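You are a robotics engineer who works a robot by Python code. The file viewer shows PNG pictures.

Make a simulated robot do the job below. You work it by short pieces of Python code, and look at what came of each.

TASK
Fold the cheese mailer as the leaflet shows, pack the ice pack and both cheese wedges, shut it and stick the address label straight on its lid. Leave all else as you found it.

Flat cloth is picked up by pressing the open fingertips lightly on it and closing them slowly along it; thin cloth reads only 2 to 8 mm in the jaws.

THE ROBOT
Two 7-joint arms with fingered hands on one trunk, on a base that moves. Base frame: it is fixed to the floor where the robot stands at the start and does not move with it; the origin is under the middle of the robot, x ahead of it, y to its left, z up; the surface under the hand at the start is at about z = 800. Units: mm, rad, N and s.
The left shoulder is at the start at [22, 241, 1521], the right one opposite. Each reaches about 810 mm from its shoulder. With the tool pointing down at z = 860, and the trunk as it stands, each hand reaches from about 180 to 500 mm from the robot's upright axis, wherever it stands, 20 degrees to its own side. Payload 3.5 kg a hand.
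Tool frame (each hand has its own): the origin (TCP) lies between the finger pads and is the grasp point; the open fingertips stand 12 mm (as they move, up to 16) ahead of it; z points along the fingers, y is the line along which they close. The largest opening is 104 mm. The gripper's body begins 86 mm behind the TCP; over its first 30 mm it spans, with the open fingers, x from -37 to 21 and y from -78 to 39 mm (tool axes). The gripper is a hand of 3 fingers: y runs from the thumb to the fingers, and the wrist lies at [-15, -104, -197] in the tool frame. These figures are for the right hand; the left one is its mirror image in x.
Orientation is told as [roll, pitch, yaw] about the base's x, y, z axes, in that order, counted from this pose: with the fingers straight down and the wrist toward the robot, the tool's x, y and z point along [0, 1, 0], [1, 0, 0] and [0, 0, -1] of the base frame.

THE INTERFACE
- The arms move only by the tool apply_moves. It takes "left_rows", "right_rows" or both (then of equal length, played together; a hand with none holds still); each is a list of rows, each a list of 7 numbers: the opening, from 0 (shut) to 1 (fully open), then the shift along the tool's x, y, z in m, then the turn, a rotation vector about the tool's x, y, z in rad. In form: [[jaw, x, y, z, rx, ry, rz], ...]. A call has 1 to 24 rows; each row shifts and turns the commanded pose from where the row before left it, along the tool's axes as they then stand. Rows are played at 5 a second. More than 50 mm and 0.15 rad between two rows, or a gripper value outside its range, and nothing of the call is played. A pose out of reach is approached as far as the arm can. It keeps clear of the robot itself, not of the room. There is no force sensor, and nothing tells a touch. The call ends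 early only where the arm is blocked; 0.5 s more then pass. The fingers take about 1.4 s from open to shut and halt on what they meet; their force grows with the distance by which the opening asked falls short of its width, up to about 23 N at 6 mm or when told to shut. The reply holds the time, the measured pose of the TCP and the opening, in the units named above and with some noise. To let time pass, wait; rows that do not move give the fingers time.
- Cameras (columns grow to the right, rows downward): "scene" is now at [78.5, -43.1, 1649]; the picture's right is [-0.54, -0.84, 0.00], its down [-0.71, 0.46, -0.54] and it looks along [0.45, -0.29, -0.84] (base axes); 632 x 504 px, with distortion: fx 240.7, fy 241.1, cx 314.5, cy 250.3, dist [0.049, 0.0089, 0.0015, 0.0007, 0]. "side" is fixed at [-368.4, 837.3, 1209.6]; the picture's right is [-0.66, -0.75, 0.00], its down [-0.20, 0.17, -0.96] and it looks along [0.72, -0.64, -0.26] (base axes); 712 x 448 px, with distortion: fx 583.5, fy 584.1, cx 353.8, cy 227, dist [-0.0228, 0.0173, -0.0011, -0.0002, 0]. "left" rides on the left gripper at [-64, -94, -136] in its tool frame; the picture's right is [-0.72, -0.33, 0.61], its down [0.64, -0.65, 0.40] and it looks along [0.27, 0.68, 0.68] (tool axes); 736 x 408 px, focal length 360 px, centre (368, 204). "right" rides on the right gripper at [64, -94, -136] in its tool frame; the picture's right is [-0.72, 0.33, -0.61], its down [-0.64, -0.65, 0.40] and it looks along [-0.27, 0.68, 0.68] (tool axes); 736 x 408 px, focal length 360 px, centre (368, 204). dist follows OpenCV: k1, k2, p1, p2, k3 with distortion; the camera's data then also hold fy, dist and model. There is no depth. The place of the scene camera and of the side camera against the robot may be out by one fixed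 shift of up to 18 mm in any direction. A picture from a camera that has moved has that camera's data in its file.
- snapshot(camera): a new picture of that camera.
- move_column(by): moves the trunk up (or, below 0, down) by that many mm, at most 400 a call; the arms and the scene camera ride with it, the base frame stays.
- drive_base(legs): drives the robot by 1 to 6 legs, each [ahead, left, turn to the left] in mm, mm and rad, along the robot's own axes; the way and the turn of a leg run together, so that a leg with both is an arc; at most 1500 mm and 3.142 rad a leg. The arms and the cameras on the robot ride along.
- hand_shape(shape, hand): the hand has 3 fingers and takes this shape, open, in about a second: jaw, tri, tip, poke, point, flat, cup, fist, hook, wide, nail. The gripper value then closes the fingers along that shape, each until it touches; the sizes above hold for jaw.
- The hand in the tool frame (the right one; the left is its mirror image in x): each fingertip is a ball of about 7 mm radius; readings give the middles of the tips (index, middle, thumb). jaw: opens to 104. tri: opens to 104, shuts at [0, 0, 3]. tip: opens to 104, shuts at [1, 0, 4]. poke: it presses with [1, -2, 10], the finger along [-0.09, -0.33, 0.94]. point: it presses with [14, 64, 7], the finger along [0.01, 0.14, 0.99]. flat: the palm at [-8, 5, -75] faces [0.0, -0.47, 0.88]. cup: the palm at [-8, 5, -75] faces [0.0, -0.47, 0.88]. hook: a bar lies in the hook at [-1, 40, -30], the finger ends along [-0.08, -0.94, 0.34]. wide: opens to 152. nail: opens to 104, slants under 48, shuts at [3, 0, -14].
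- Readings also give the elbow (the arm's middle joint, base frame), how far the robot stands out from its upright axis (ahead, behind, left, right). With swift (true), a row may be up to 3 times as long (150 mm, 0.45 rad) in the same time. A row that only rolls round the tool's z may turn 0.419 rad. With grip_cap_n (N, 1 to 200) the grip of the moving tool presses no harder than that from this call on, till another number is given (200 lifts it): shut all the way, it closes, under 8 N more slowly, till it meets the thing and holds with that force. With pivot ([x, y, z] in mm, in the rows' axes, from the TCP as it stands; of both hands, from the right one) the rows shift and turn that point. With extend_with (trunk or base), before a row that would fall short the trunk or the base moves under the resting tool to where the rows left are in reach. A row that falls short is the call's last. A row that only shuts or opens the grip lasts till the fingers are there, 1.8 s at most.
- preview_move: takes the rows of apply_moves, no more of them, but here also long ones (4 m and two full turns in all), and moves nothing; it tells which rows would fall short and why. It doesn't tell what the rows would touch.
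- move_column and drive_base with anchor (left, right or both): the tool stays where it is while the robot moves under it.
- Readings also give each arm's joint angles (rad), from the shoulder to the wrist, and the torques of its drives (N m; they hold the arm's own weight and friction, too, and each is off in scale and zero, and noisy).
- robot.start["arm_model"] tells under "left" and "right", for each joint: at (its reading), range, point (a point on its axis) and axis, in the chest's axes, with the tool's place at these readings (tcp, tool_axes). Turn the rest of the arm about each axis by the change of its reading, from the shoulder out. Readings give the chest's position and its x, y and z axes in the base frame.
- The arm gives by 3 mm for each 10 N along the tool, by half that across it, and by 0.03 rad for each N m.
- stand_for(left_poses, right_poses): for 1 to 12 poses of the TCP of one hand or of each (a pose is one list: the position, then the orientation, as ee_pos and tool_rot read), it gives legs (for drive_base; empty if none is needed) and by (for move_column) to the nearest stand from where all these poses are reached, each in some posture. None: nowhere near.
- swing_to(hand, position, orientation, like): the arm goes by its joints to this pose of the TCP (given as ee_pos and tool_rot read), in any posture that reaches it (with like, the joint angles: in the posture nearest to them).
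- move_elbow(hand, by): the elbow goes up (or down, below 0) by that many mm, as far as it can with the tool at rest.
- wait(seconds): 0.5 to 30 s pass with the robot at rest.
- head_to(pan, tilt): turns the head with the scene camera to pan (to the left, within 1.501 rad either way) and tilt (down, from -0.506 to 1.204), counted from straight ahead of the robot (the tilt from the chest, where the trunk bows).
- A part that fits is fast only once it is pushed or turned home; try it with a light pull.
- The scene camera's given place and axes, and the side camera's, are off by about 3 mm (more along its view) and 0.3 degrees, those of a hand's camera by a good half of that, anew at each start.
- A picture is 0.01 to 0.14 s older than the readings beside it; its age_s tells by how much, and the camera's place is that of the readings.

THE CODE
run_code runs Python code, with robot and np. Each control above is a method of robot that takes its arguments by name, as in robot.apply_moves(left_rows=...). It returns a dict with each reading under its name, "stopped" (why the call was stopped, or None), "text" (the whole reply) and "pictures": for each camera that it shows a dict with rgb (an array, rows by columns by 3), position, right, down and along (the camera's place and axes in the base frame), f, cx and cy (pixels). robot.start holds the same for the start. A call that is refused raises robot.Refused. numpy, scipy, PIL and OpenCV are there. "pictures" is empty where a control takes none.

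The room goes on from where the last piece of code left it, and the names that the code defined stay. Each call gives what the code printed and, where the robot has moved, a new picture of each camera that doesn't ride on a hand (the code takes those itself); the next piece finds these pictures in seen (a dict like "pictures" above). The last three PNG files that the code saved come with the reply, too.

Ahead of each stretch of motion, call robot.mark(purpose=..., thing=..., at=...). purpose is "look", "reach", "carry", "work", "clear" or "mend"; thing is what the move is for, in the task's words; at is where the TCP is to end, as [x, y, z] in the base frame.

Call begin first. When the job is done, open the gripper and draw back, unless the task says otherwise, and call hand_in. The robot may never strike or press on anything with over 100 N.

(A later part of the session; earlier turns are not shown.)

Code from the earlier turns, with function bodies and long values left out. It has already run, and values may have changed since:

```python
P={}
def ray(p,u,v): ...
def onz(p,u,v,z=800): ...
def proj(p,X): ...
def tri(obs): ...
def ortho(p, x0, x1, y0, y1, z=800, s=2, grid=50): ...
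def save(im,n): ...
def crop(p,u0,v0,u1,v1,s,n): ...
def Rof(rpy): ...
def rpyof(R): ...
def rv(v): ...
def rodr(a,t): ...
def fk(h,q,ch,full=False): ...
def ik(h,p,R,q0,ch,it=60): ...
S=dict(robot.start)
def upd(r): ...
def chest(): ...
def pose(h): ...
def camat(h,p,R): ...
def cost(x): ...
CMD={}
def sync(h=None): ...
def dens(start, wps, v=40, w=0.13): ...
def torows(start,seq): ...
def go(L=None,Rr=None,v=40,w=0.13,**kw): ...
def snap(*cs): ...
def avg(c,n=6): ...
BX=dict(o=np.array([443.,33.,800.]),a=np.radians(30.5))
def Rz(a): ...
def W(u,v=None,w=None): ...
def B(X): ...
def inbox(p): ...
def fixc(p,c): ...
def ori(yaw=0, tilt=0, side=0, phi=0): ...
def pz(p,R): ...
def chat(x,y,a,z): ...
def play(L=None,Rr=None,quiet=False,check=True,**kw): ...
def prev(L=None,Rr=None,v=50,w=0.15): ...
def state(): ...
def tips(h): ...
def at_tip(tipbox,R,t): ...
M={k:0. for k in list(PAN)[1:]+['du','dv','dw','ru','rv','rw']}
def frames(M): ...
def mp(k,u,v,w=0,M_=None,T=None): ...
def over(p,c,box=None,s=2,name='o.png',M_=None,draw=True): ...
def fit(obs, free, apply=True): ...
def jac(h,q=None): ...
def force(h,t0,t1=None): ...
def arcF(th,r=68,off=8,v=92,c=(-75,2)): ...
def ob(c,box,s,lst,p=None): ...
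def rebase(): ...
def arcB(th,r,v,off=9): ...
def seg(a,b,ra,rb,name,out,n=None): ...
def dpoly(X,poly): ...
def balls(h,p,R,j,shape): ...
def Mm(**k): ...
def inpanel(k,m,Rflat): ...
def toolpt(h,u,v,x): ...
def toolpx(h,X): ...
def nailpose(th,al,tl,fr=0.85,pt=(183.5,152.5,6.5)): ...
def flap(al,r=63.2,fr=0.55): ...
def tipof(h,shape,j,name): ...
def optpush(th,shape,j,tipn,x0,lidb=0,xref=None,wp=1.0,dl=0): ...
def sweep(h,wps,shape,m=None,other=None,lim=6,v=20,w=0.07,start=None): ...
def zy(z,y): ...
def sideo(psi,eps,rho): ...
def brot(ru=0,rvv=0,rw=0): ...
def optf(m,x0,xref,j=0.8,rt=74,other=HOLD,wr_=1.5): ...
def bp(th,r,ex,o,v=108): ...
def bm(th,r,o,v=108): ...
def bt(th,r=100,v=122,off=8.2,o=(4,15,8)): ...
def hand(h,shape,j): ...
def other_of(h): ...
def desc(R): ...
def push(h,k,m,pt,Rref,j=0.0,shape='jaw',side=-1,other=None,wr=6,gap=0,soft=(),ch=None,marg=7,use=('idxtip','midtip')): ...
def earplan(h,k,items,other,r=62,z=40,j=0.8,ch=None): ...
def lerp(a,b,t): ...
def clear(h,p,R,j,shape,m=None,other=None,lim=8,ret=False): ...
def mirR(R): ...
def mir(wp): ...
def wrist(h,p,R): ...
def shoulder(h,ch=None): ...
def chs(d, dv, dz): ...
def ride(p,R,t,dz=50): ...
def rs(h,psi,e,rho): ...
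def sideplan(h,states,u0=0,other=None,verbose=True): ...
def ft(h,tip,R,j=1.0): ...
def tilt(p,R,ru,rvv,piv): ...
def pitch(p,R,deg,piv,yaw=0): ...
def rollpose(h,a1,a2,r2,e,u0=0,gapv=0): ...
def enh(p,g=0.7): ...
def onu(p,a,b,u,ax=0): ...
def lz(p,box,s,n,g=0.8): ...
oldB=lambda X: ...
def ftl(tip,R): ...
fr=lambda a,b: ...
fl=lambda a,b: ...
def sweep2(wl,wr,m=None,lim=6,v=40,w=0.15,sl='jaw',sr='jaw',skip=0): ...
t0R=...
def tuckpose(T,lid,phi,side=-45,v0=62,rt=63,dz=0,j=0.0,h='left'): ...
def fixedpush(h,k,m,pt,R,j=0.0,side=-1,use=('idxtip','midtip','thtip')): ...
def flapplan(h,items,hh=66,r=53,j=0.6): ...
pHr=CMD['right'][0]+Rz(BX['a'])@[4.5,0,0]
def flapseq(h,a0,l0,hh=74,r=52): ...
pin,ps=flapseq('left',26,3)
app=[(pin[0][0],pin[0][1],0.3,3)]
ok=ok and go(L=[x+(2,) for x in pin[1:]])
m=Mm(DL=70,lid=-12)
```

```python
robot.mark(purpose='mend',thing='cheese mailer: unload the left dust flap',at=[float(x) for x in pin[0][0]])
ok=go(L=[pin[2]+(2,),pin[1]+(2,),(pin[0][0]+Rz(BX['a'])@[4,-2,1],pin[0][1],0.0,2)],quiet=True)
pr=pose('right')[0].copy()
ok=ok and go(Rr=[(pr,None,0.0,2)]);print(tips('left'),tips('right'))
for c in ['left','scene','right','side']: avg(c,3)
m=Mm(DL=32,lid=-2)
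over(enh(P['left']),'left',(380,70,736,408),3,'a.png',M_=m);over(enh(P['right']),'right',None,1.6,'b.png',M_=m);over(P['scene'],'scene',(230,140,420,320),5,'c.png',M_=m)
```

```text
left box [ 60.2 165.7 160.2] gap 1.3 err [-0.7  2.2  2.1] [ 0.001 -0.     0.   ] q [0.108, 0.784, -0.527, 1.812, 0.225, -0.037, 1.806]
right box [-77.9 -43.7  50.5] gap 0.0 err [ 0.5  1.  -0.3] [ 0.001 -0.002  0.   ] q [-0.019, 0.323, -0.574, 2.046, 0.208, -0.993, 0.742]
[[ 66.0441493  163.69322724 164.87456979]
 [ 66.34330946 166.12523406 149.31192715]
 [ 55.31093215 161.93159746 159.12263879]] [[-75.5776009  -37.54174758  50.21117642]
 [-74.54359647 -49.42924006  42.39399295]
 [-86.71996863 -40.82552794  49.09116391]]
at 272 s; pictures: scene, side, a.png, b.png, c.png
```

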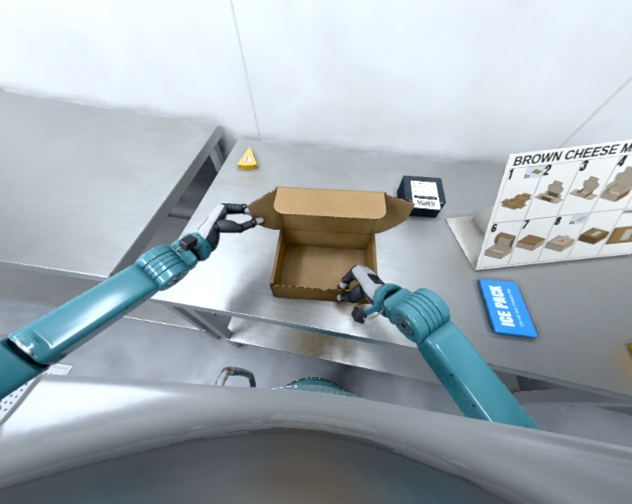

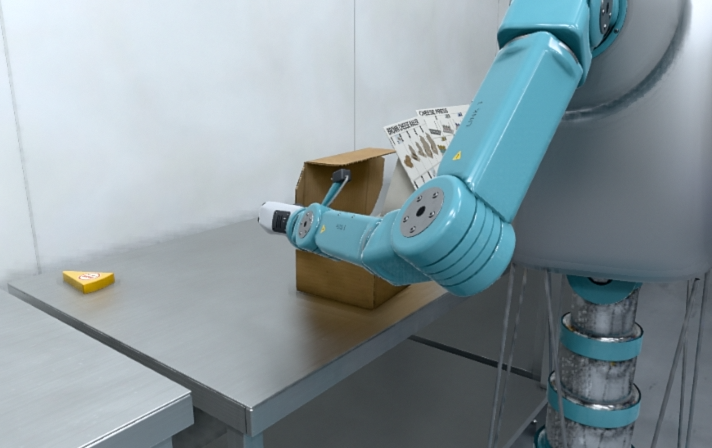

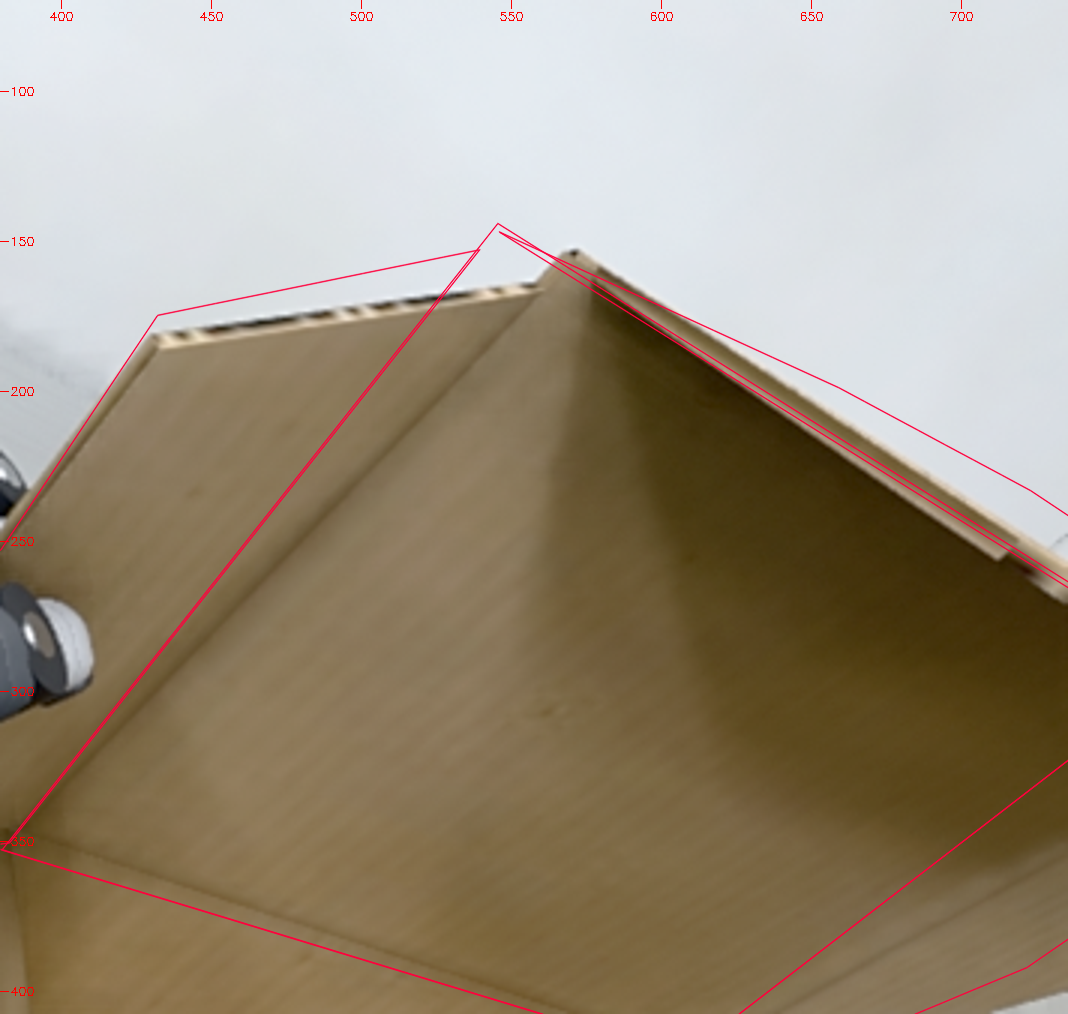

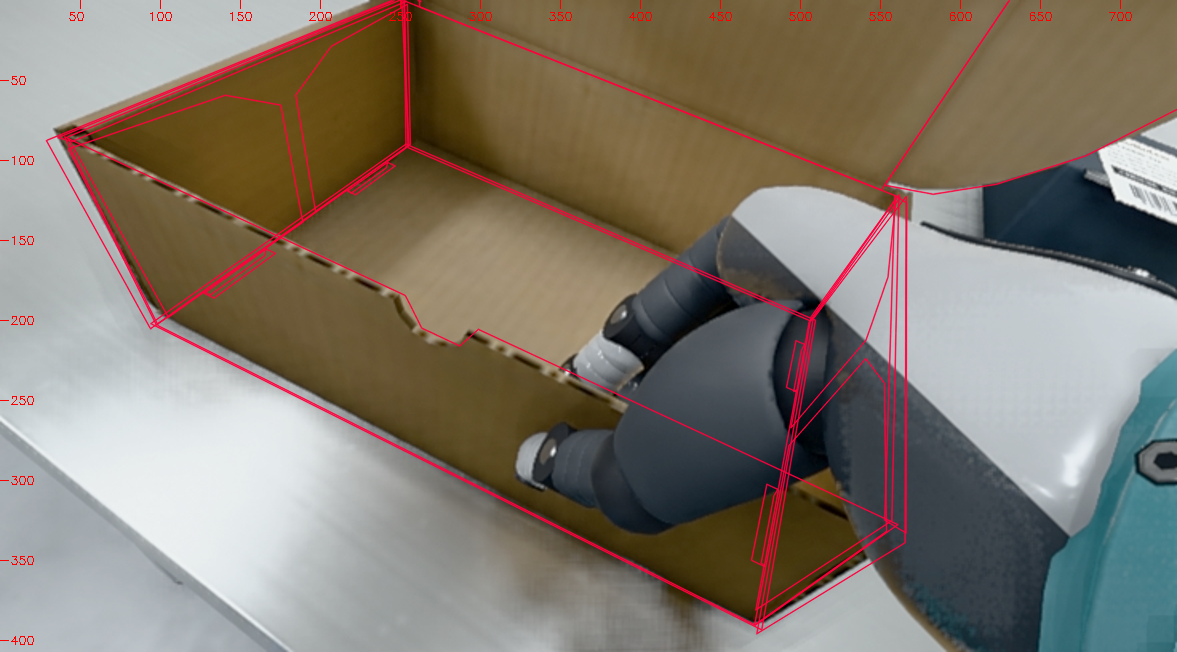

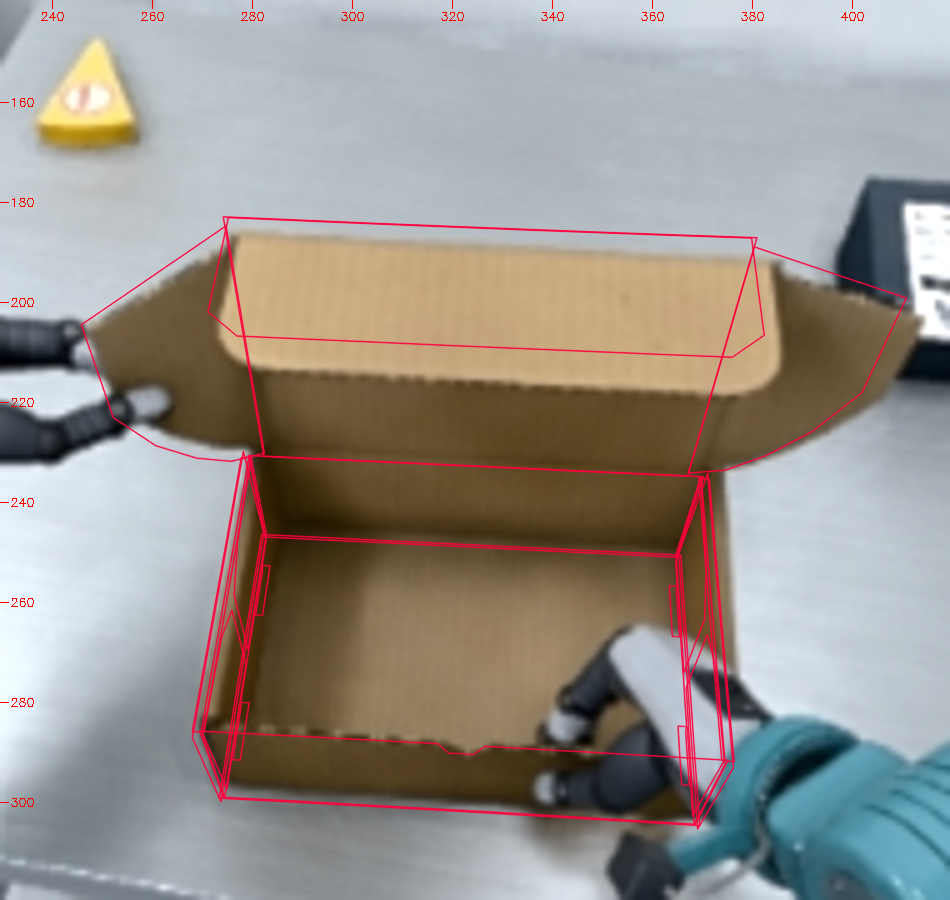

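```python
import inspect
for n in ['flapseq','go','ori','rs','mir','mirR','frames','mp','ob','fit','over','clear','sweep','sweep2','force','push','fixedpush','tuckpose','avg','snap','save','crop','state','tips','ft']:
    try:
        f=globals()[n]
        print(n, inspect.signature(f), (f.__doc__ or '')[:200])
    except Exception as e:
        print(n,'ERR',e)
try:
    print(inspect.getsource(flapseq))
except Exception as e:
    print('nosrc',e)
print(M); print(BX); print(Mm if 'Mm' in globals() else None)
state()
```

```text
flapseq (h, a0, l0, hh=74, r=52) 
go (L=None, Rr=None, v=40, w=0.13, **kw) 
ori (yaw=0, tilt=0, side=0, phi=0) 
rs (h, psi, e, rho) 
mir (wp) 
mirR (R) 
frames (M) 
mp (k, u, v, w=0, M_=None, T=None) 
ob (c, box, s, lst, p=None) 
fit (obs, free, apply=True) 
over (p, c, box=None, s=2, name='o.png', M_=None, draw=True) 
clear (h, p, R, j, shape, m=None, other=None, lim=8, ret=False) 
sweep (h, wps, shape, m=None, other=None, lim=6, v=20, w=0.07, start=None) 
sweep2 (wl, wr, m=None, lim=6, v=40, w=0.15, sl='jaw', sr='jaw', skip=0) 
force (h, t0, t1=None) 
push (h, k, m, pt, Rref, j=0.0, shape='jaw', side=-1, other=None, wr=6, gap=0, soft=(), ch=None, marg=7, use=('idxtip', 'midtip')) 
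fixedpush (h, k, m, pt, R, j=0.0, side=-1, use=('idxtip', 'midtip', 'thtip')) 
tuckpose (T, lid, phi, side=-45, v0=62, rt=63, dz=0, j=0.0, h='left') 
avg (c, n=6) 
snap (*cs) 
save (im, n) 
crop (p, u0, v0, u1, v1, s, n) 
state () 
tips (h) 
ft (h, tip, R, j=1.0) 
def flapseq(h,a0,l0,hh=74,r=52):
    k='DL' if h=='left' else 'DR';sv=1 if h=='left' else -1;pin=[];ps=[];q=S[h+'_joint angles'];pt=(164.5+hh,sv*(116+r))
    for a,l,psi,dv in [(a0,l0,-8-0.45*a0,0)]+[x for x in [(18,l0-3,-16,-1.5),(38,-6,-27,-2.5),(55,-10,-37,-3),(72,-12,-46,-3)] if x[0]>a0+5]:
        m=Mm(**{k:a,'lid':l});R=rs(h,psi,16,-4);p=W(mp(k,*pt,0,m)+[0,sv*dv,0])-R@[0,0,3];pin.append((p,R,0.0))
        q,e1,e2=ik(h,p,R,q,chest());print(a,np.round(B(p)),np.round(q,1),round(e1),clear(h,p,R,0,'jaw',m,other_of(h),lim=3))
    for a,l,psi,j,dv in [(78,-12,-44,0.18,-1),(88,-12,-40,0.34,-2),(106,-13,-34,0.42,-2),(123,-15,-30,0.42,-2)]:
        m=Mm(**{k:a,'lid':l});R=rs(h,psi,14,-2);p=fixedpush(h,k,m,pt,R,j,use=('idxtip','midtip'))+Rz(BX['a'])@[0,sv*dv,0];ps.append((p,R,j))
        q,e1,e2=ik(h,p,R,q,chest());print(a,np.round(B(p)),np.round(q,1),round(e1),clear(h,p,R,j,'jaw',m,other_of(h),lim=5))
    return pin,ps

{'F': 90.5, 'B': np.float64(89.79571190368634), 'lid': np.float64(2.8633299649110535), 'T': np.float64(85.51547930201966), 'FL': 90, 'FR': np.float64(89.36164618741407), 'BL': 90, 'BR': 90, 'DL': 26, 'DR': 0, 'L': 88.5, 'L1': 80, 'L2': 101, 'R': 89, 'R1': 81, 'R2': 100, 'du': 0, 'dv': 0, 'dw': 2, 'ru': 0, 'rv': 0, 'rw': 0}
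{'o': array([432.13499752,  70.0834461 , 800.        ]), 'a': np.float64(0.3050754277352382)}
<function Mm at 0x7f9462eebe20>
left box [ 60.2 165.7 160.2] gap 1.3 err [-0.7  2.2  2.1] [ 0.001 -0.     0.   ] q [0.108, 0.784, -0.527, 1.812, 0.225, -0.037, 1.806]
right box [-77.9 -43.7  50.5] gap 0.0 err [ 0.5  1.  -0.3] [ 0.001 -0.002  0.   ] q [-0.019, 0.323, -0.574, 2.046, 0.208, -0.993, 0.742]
at 272 s; pictures: none, as the robot has not moved
```

```python
for c in ['scene','side','left','right']: avg(c,4)
from PIL import Image
Image.fromarray(P['scene']['rgb'].astype(np.uint8)).resize((1264,1008)).save('a.png')
Image.fromarray(P['side']['rgb'].astype(np.uint8)).resize((1424,896)).save('b.png')
Image.fromarray(np.vstack([P['left']['rgb'],P['right']['rgb']]).astype(np.uint8)).save('c.png')
```

```text
at 272 s; pictures: a.png, b.png, c.png
```

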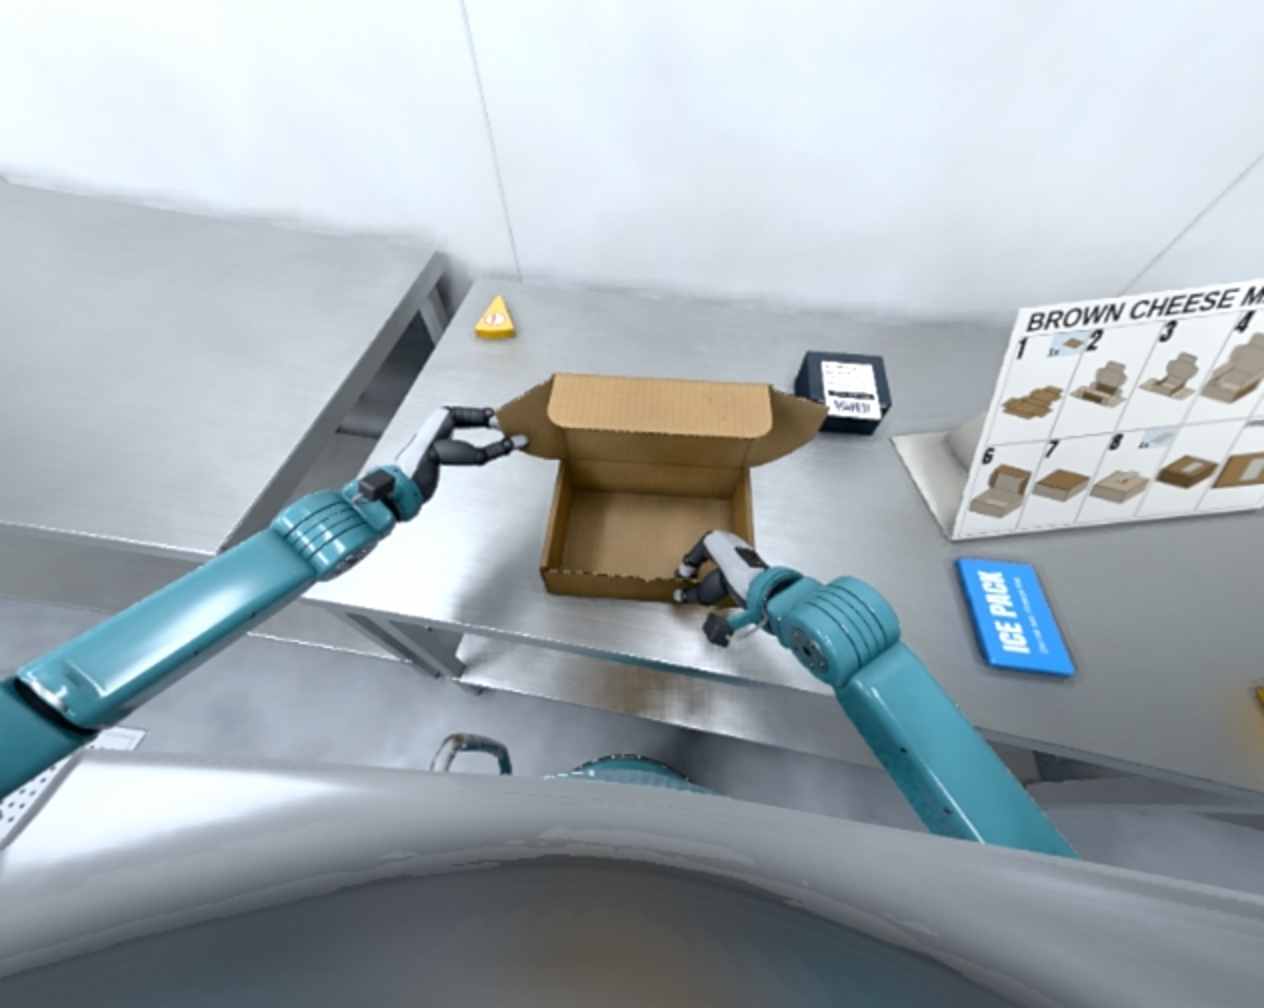

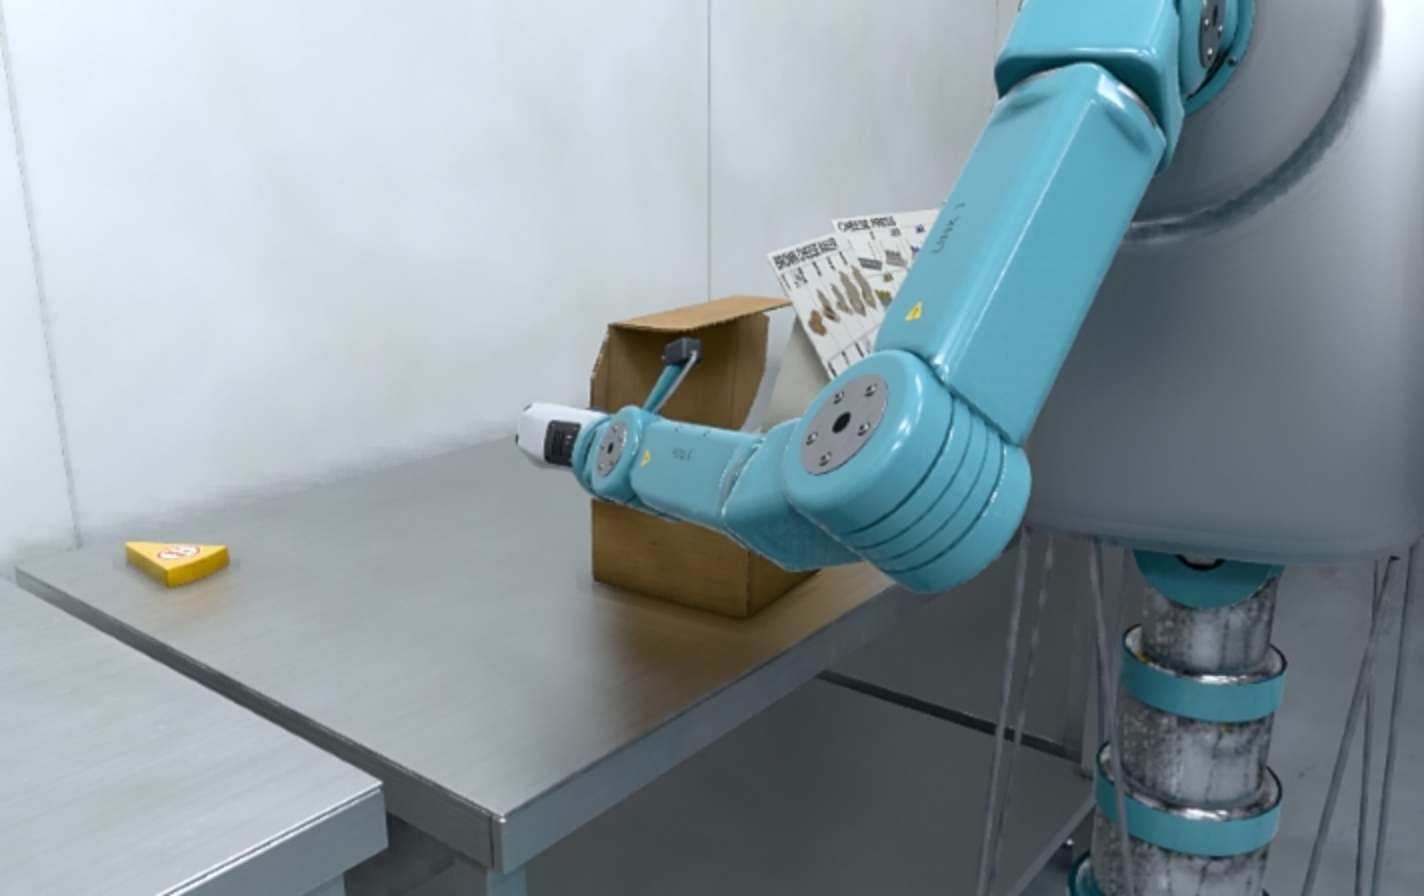

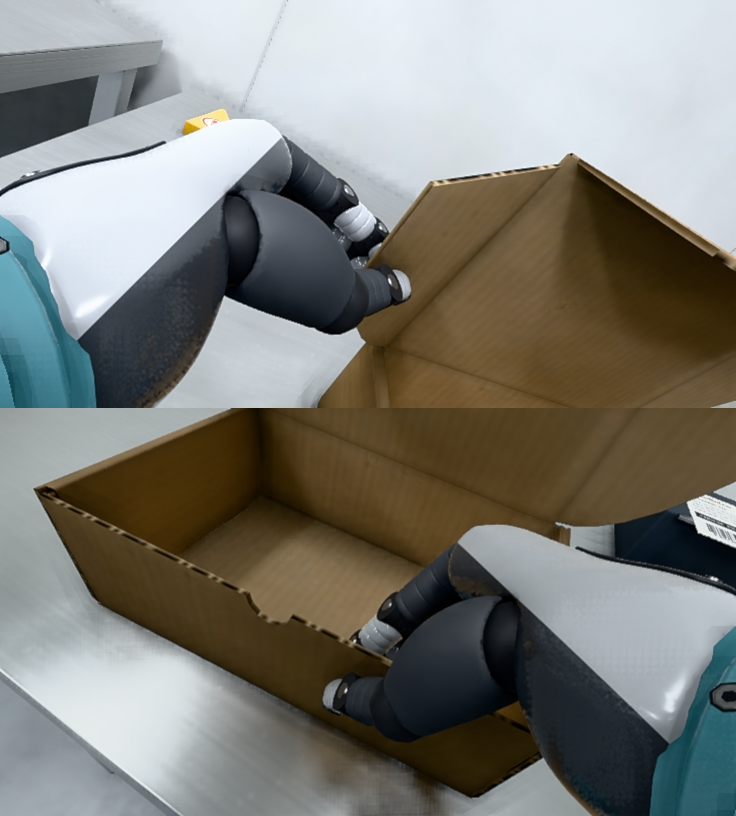

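```python
RH=ori(90,2.3,-33)
pR,RR,_=CMD['right']
w1=(pR+RR@[0,0,0],RR,0.35,4)
w2=(pR+RR@[0,0,-50],RR,0.35)
Rm=lerp((pR,RR,0.35),(pR,RH,1.0),0.5)[1]
w3=(W(-45,-35,112),Rm,0.6)
w4=(W(-12,-20,100),RH,1.0)
w5=(W(7,-12,40),RH,1.0)
w6=(W(7,-12,12.6),RH,1.0)
q=S['right_joint angles']
for w_ in [w2,w3,w4,w5,w6]:
    q,e1,e2=ik('right',w_[0],w_[1],q,chest());print(np.round(B(w_[0])),np.round(q,2),round(e1),round(e2,2),clear('right',w_[0],w_[1],w_[2],'jaw',None,other_of('right'),lim=12))
print(sweep2(None,[w1,w2,w3,w4,w5],lim=10,skip=4))
```

```text
[-77. -68.  95.] [ 0.01  0.39 -0.51  2.19  0.3  -1.13  0.76] 0 0.0 {}
[-45. -35. 112.] [ 0.37  0.51 -0.85  2.11  0.39 -1.    0.19] 0 0.0 {}
[-12. -20. 100.] [ 0.72  0.57 -1.21  1.95  0.59 -0.79 -0.52] 0 0.0 {}
[  7. -12.  40.] [ 0.69  0.49 -1.26  1.7   0.59 -0.62 -0.6 ] 0 0.0 {}
[  7. -12.  13.] [ 0.67  0.46 -1.28  1.61  0.59 -0.54 -0.64] 0 0.0 {'thtip-base': -3, 'idxtip-base': -2, 'thtip-table': 1, 'idxtip-table': 2, 'idx-base': 5, 'th-base': 5, 'midtip-base': 7, 'idx-table': 9, 'th-table': 9, 'midtip-table': 11}
(20, {'l:thtip-DL': (-4, 4), 'l:idxtip-DL': (1, 4), 'l:th-DL': (2, 4), 'l:midtip-DL': (2, 4), 'r:thtip-F': (4, 9), 'l:idx-DL': (8, 4), 'l:mid-DL': (9, 4)})
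at 272 s; pictures: none, as the robot has not moved
```

```python
w2=(pR+RR@[0,0,-54],RR,0.35)
w3=(W(-48,-42,118),Rm,0.6)
w4=(W(-10,-20,106),RH,1.0)
print(sweep2(None,[w1,w2,w3,w4,w5],lim=10,skip=4))
robot.mark(purpose='reach',thing='mailer floor, to hold the mailer down',at=list(map(float,W(7,-12,12.6))))
go(Rr=[w1,w2,w3,w4,(W(7,-12,45),RH,1.0),(W(7,-12,22),RH,1.0,2)],v=36,w=0.145)
state();t0R=list(S['right_joint torques']);t0L=list(S['left_joint torques'])
print(tips('right'))
```

```text
(20, {'l:thtip-DL': (-4, 4), 'l:idxtip-DL': (1, 4), 'l:th-DL': (2, 4), 'l:midtip-DL': (2, 4), 'l:idx-DL': (8, 4), 'l:mid-DL': (9, 4), 'r:thtip-F': (9, 8)})
left box [ 58.8 165.6 160.1] gap 1.6 err [-2.1  2.1  2. ] [ 0.001 -0.    -0.001] q [0.108, 0.784, -0.527, 1.812, 0.225, -0.035, 1.806]
right box [  6.5 -10.7  20.9] gap 102.8 err [-0.5  1.3 -1.1] [ 0.003  0.004 -0.004] q [0.653, 0.461, -1.241, 1.63, 0.595, -0.571, -0.654]
left box [ 58.8 165.6 160.1] gap 1.6 err [-2.1  2.1  2. ] [ 0.001 -0.    -0.001] q [0.108, 0.784, -0.527, 1.812, 0.225, -0.035, 1.806]
right box [  6.5 -10.7  20.9] gap 102.8 err [-0.5  1.3 -1.1] [ 0.003  0.004 -0.004] q [0.653, 0.461, -1.241, 1.63, 0.595, -0.571, -0.654]
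[[  4.03740902  46.47156229  17.49009492]
 [ 18.40229563  48.23775809  26.12841565]
 [  7.22784519 -69.71112471  16.51318279]]
at 279 s; pictures: scene, side
```

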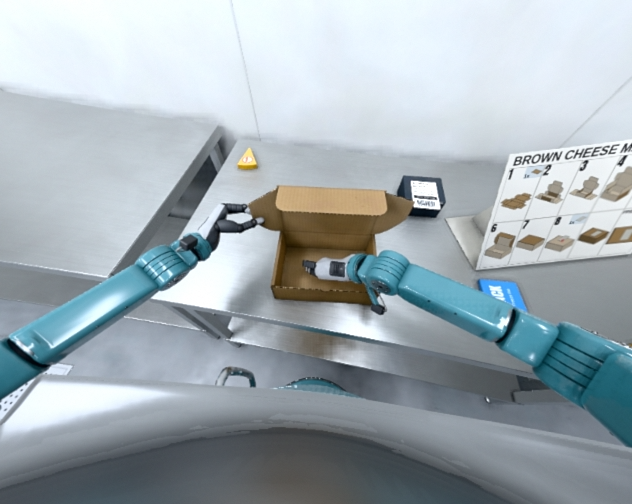

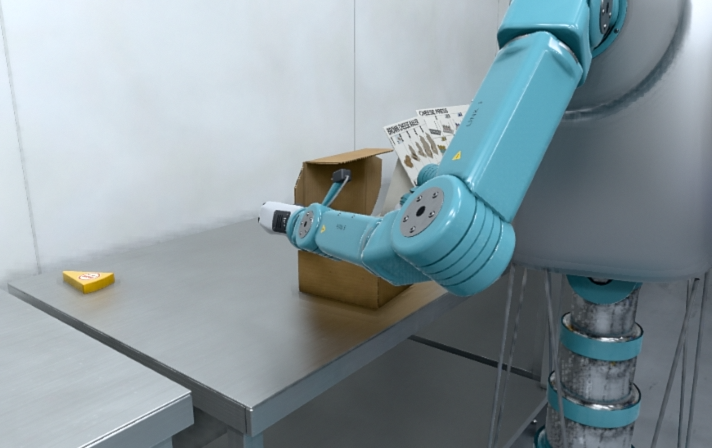

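```python
robot.mark(purpose='work',thing='hold the mailer down by its floor',at=list(map(float,W(7,-12,12))))
go(Rr=[(W(7,-12,1),RH,1.0,4)],quiet=True)
state();print(tips('right'));print(force('right',t0R),force('left',t0L))
for c in ['left','right','scene']: avg(c,4)
over(P['left'],'left',None,2,'a.png');over(P['right'],'right',None,2,'b.png');over(P['scene'],'scene',(220,160,440,330),5,'c.png')
```

```text
left box [ 59.2 163.3 157.9] gap 1.7 err [-1.7 -0.2 -0.2] [ 0.002 -0.002  0.001] q [0.106, 0.778, -0.527, 1.81, 0.223, -0.037, 1.803]
right box [ 5.8 -8.9  9.2] gap 100.3 err [-1.2  3.1  8.2] [ 0.01  -0.004 -0.007] q [0.637, 0.445, -1.244, 1.592, 0.574, -0.536, -0.661]
[[  4.38002875  49.13257254   7.58213163]
 [ 17.7627272   49.99634019  14.78055421]
 [  8.63542142 -70.12059315   7.24433394]]
(array([-3.3, -1.3, 18. ]), array([-0.49, -0.03,  0.53,  0.02, -0.16,  0.17,  0.  ])) (array([ 0.6,  1.2, -3.3]), array([-0.21, -0.27,  0.23, -0.15,  0.04,  0.3 ,  0.01]))
at 280 s; pictures: scene, side, a.png, b.png, c.png
```

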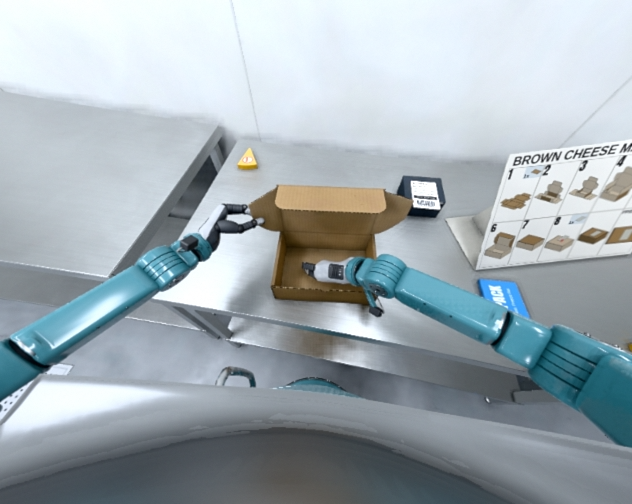

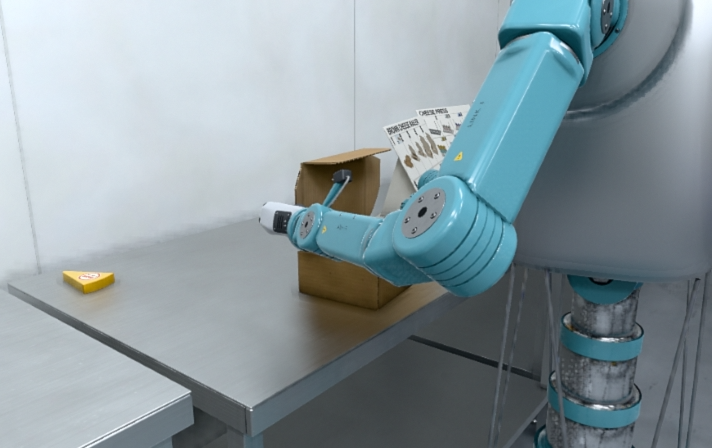

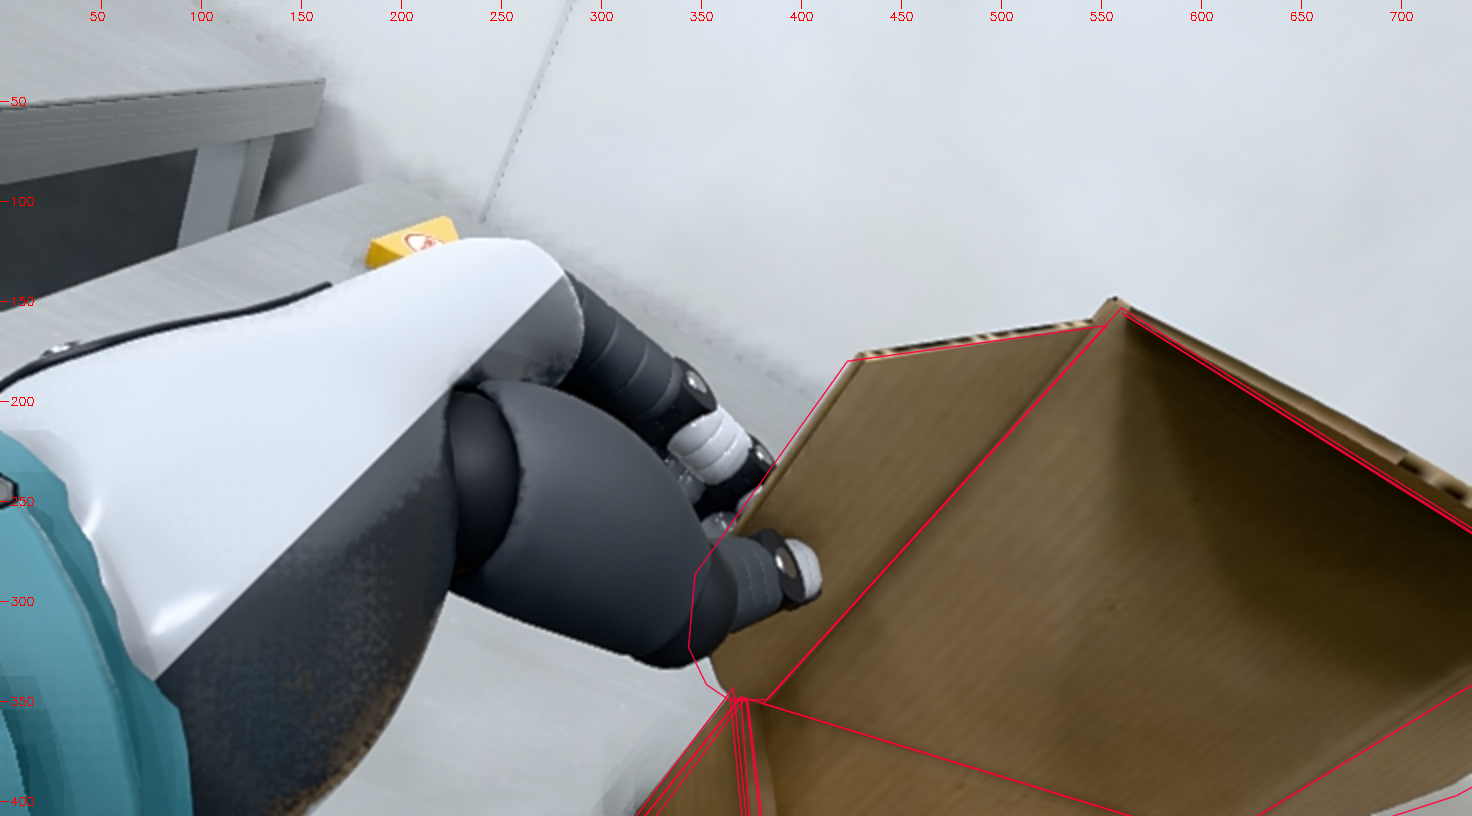

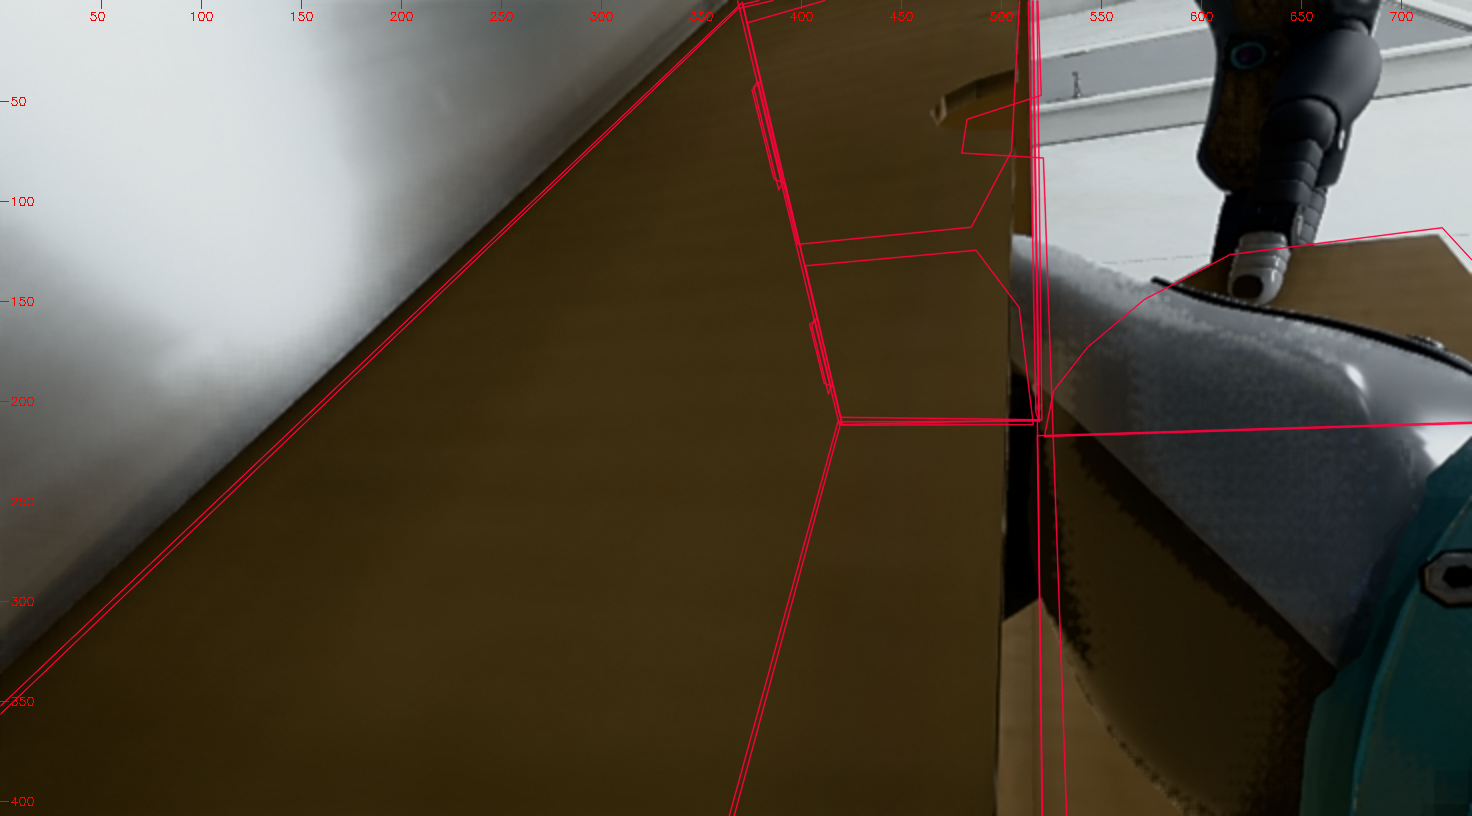

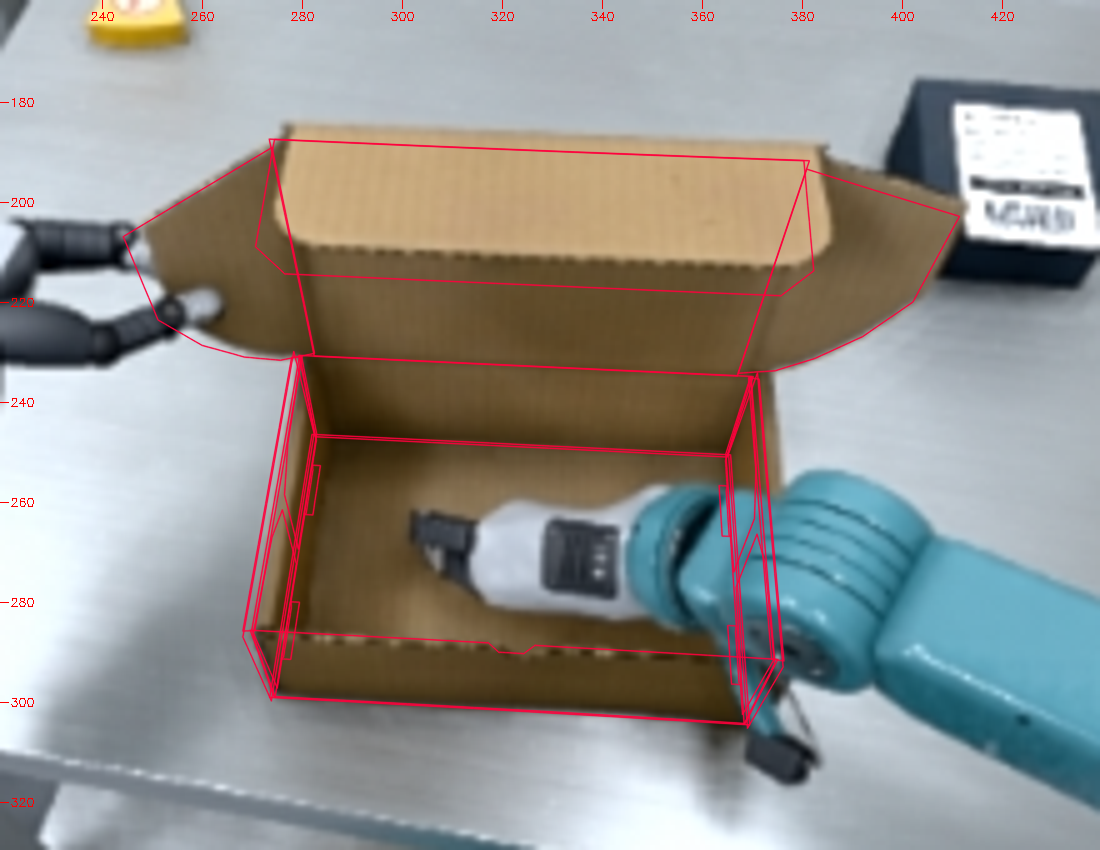

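```python
o=ob('left',(0,0),2,[('DL',297,189,861,358),('lid',328,116,1119,305),('DL',323,116,1098,324)])+ob('right',(0,0),2,[('DL',297,189,1438,236)])
fit(o,['lid','DL','dv'],apply=False)
fit(o,['lid','DL'],apply=True)
pl,Rl=pose('left');Rk,tk=frames(M)['DL'];print((B(pl+Rl@[0,0,3])-tk)@Rk, tips('left'))
pin,ps=flapseq('left',M['DL'],M['lid'],hh=74,r=52)
print(np.round(B(CMD['left'][0]),1))
```

```text
{'lid': 1.4, 'DL': 27.1, 'dv': -2.2} [[-0.7, 0.2], [-0.2, -0.2], [3.5, -1.0], [4.3, 0.2]]
{'lid': 2.2, 'DL': 26.7} [[-6.0, 0.0], [-1.0, -0.4], [2.5, -1.1], [2.5, -3.2]]
[238.86292081 165.46048708  -0.78481334] [[ 66.36180807 161.48220206 162.71583326]
 [ 64.37333224 164.45681963 148.83427664]
 [ 54.44466938 160.27849542 157.66282468]]
26.671432120821795 [ 57. 165. 157.] [ 0.1  0.8 -0.5  1.8  0.2 -0.   1.8] 0 {'idxtip-DL': -2, 'thtip-DL': -1, 'midtip-DL': 0}
38 [ 59. 157. 161.] [-0.   0.6 -0.4  1.9  0.1 -0.2  1.7] 0 {'idxtip-DL': -4, 'midtip-DL': -1, 'thtip-DL': 0}
55 [ 54. 145. 165.] [-0.1  0.3 -0.2  2.  -0.1 -0.3  1.7] 0 {'idxtip-DL': -6, 'midtip-DL': -1, 'thtip-DL': 1, 'idx-DL': 2}
72 [ 50. 131. 167.] [-0.2  0.  -0.2  2.  -0.3 -0.4  1.6] 0 {'idxtip-DL': -6, 'midtip-DL': -2, 'thtip-DL': 1, 'idx-DL': 2}
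78 [ 39. 126. 169.] [-0.2  0.  -0.2  2.  -0.2 -0.3  1.6] 0 {'idxtip-DL': -1, 'midtip-DL': 3}
88 [ 29. 112. 169.] [-0.2  0.1 -0.2  2.  -0.2 -0.3  1.6] 0 {'idxtip-DL': -2, 'midtip-DL': 2}
106 [ 24.  95. 170.] [-0.2  0.2 -0.3  2.  -0.1 -0.3  1.6] 0 {'idxtip-DL': -2, 'midtip-DL': 1}
123 [ 30.  81. 170.] [-0.1  0.3 -0.3  2.  -0.1 -0.3  1.6] 0 {'idxtip-DL': -2, 'midtip-DL': 0}
[ 60.9 163.5 158.1]
at 280 s; pictures: none, as the robot has not moved
```

```python
off=Rz(BX['a'])@np.array([2,-2,-0.5])
wl=[(CMD['left'][0],CMD['left'][1],0.0,2)]+[(p+off,R,j,2) for p,R,j in pin[1:]]
wr=[(W(7,-12,-4),RH,1.0,2)]
robot.mark(purpose='work',thing='fold the left dust flap of the lid',at=list(map(float,wl[-1][0])))
go(L=wl,Rr=wr,quiet=True)
state();print(tips('left'));print(force('right',t0R),force('left',t0L))
for c in ['left','right','scene']: avg(c,3)
m=Mm(DL=72,lid=-12)
over(P['left'],'left',None,2,'a.png',M_=m);over(P['right'],'right',None,2,'b.png',M_=m);over(P['scene'],'scene',(220,160,440,330),5,'c.png',M_=m)
```

```text
left box [ 48.8 133.8 165.6] gap 2.1 err [-2.7  4.8 -1. ] [0.004 0.012 0.013] q [-0.204, 0.019, -0.176, 2.019, -0.332, -0.377, 1.642]
right box [10.7 -9.  10.9] gap 102.1 err [ 3.7  3.  14.9] [ 0.004 -0.02  -0.012] q [0.637, 0.438, -1.237, 1.585, 0.559, -0.543, -0.66]
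[[ 56.02788876 135.4579841  170.34107476]
 [ 52.74937441 137.26403826 156.50310121]
 [ 44.85998179 127.60012803 165.71485039]]
(array([ 0.5, -2.4, 26. ]), array([-0.06,  0.13, -0.07, -0.01, -0.03,  0.51, -0.04])) (array([10. , 18.4, -8.3]), array([-0.73, -3.53,  1.19, -0.05, -0.8 ,  0.18,  0.15]))
at 282 s; pictures: scene, side, a.png, b.png, c.png
```

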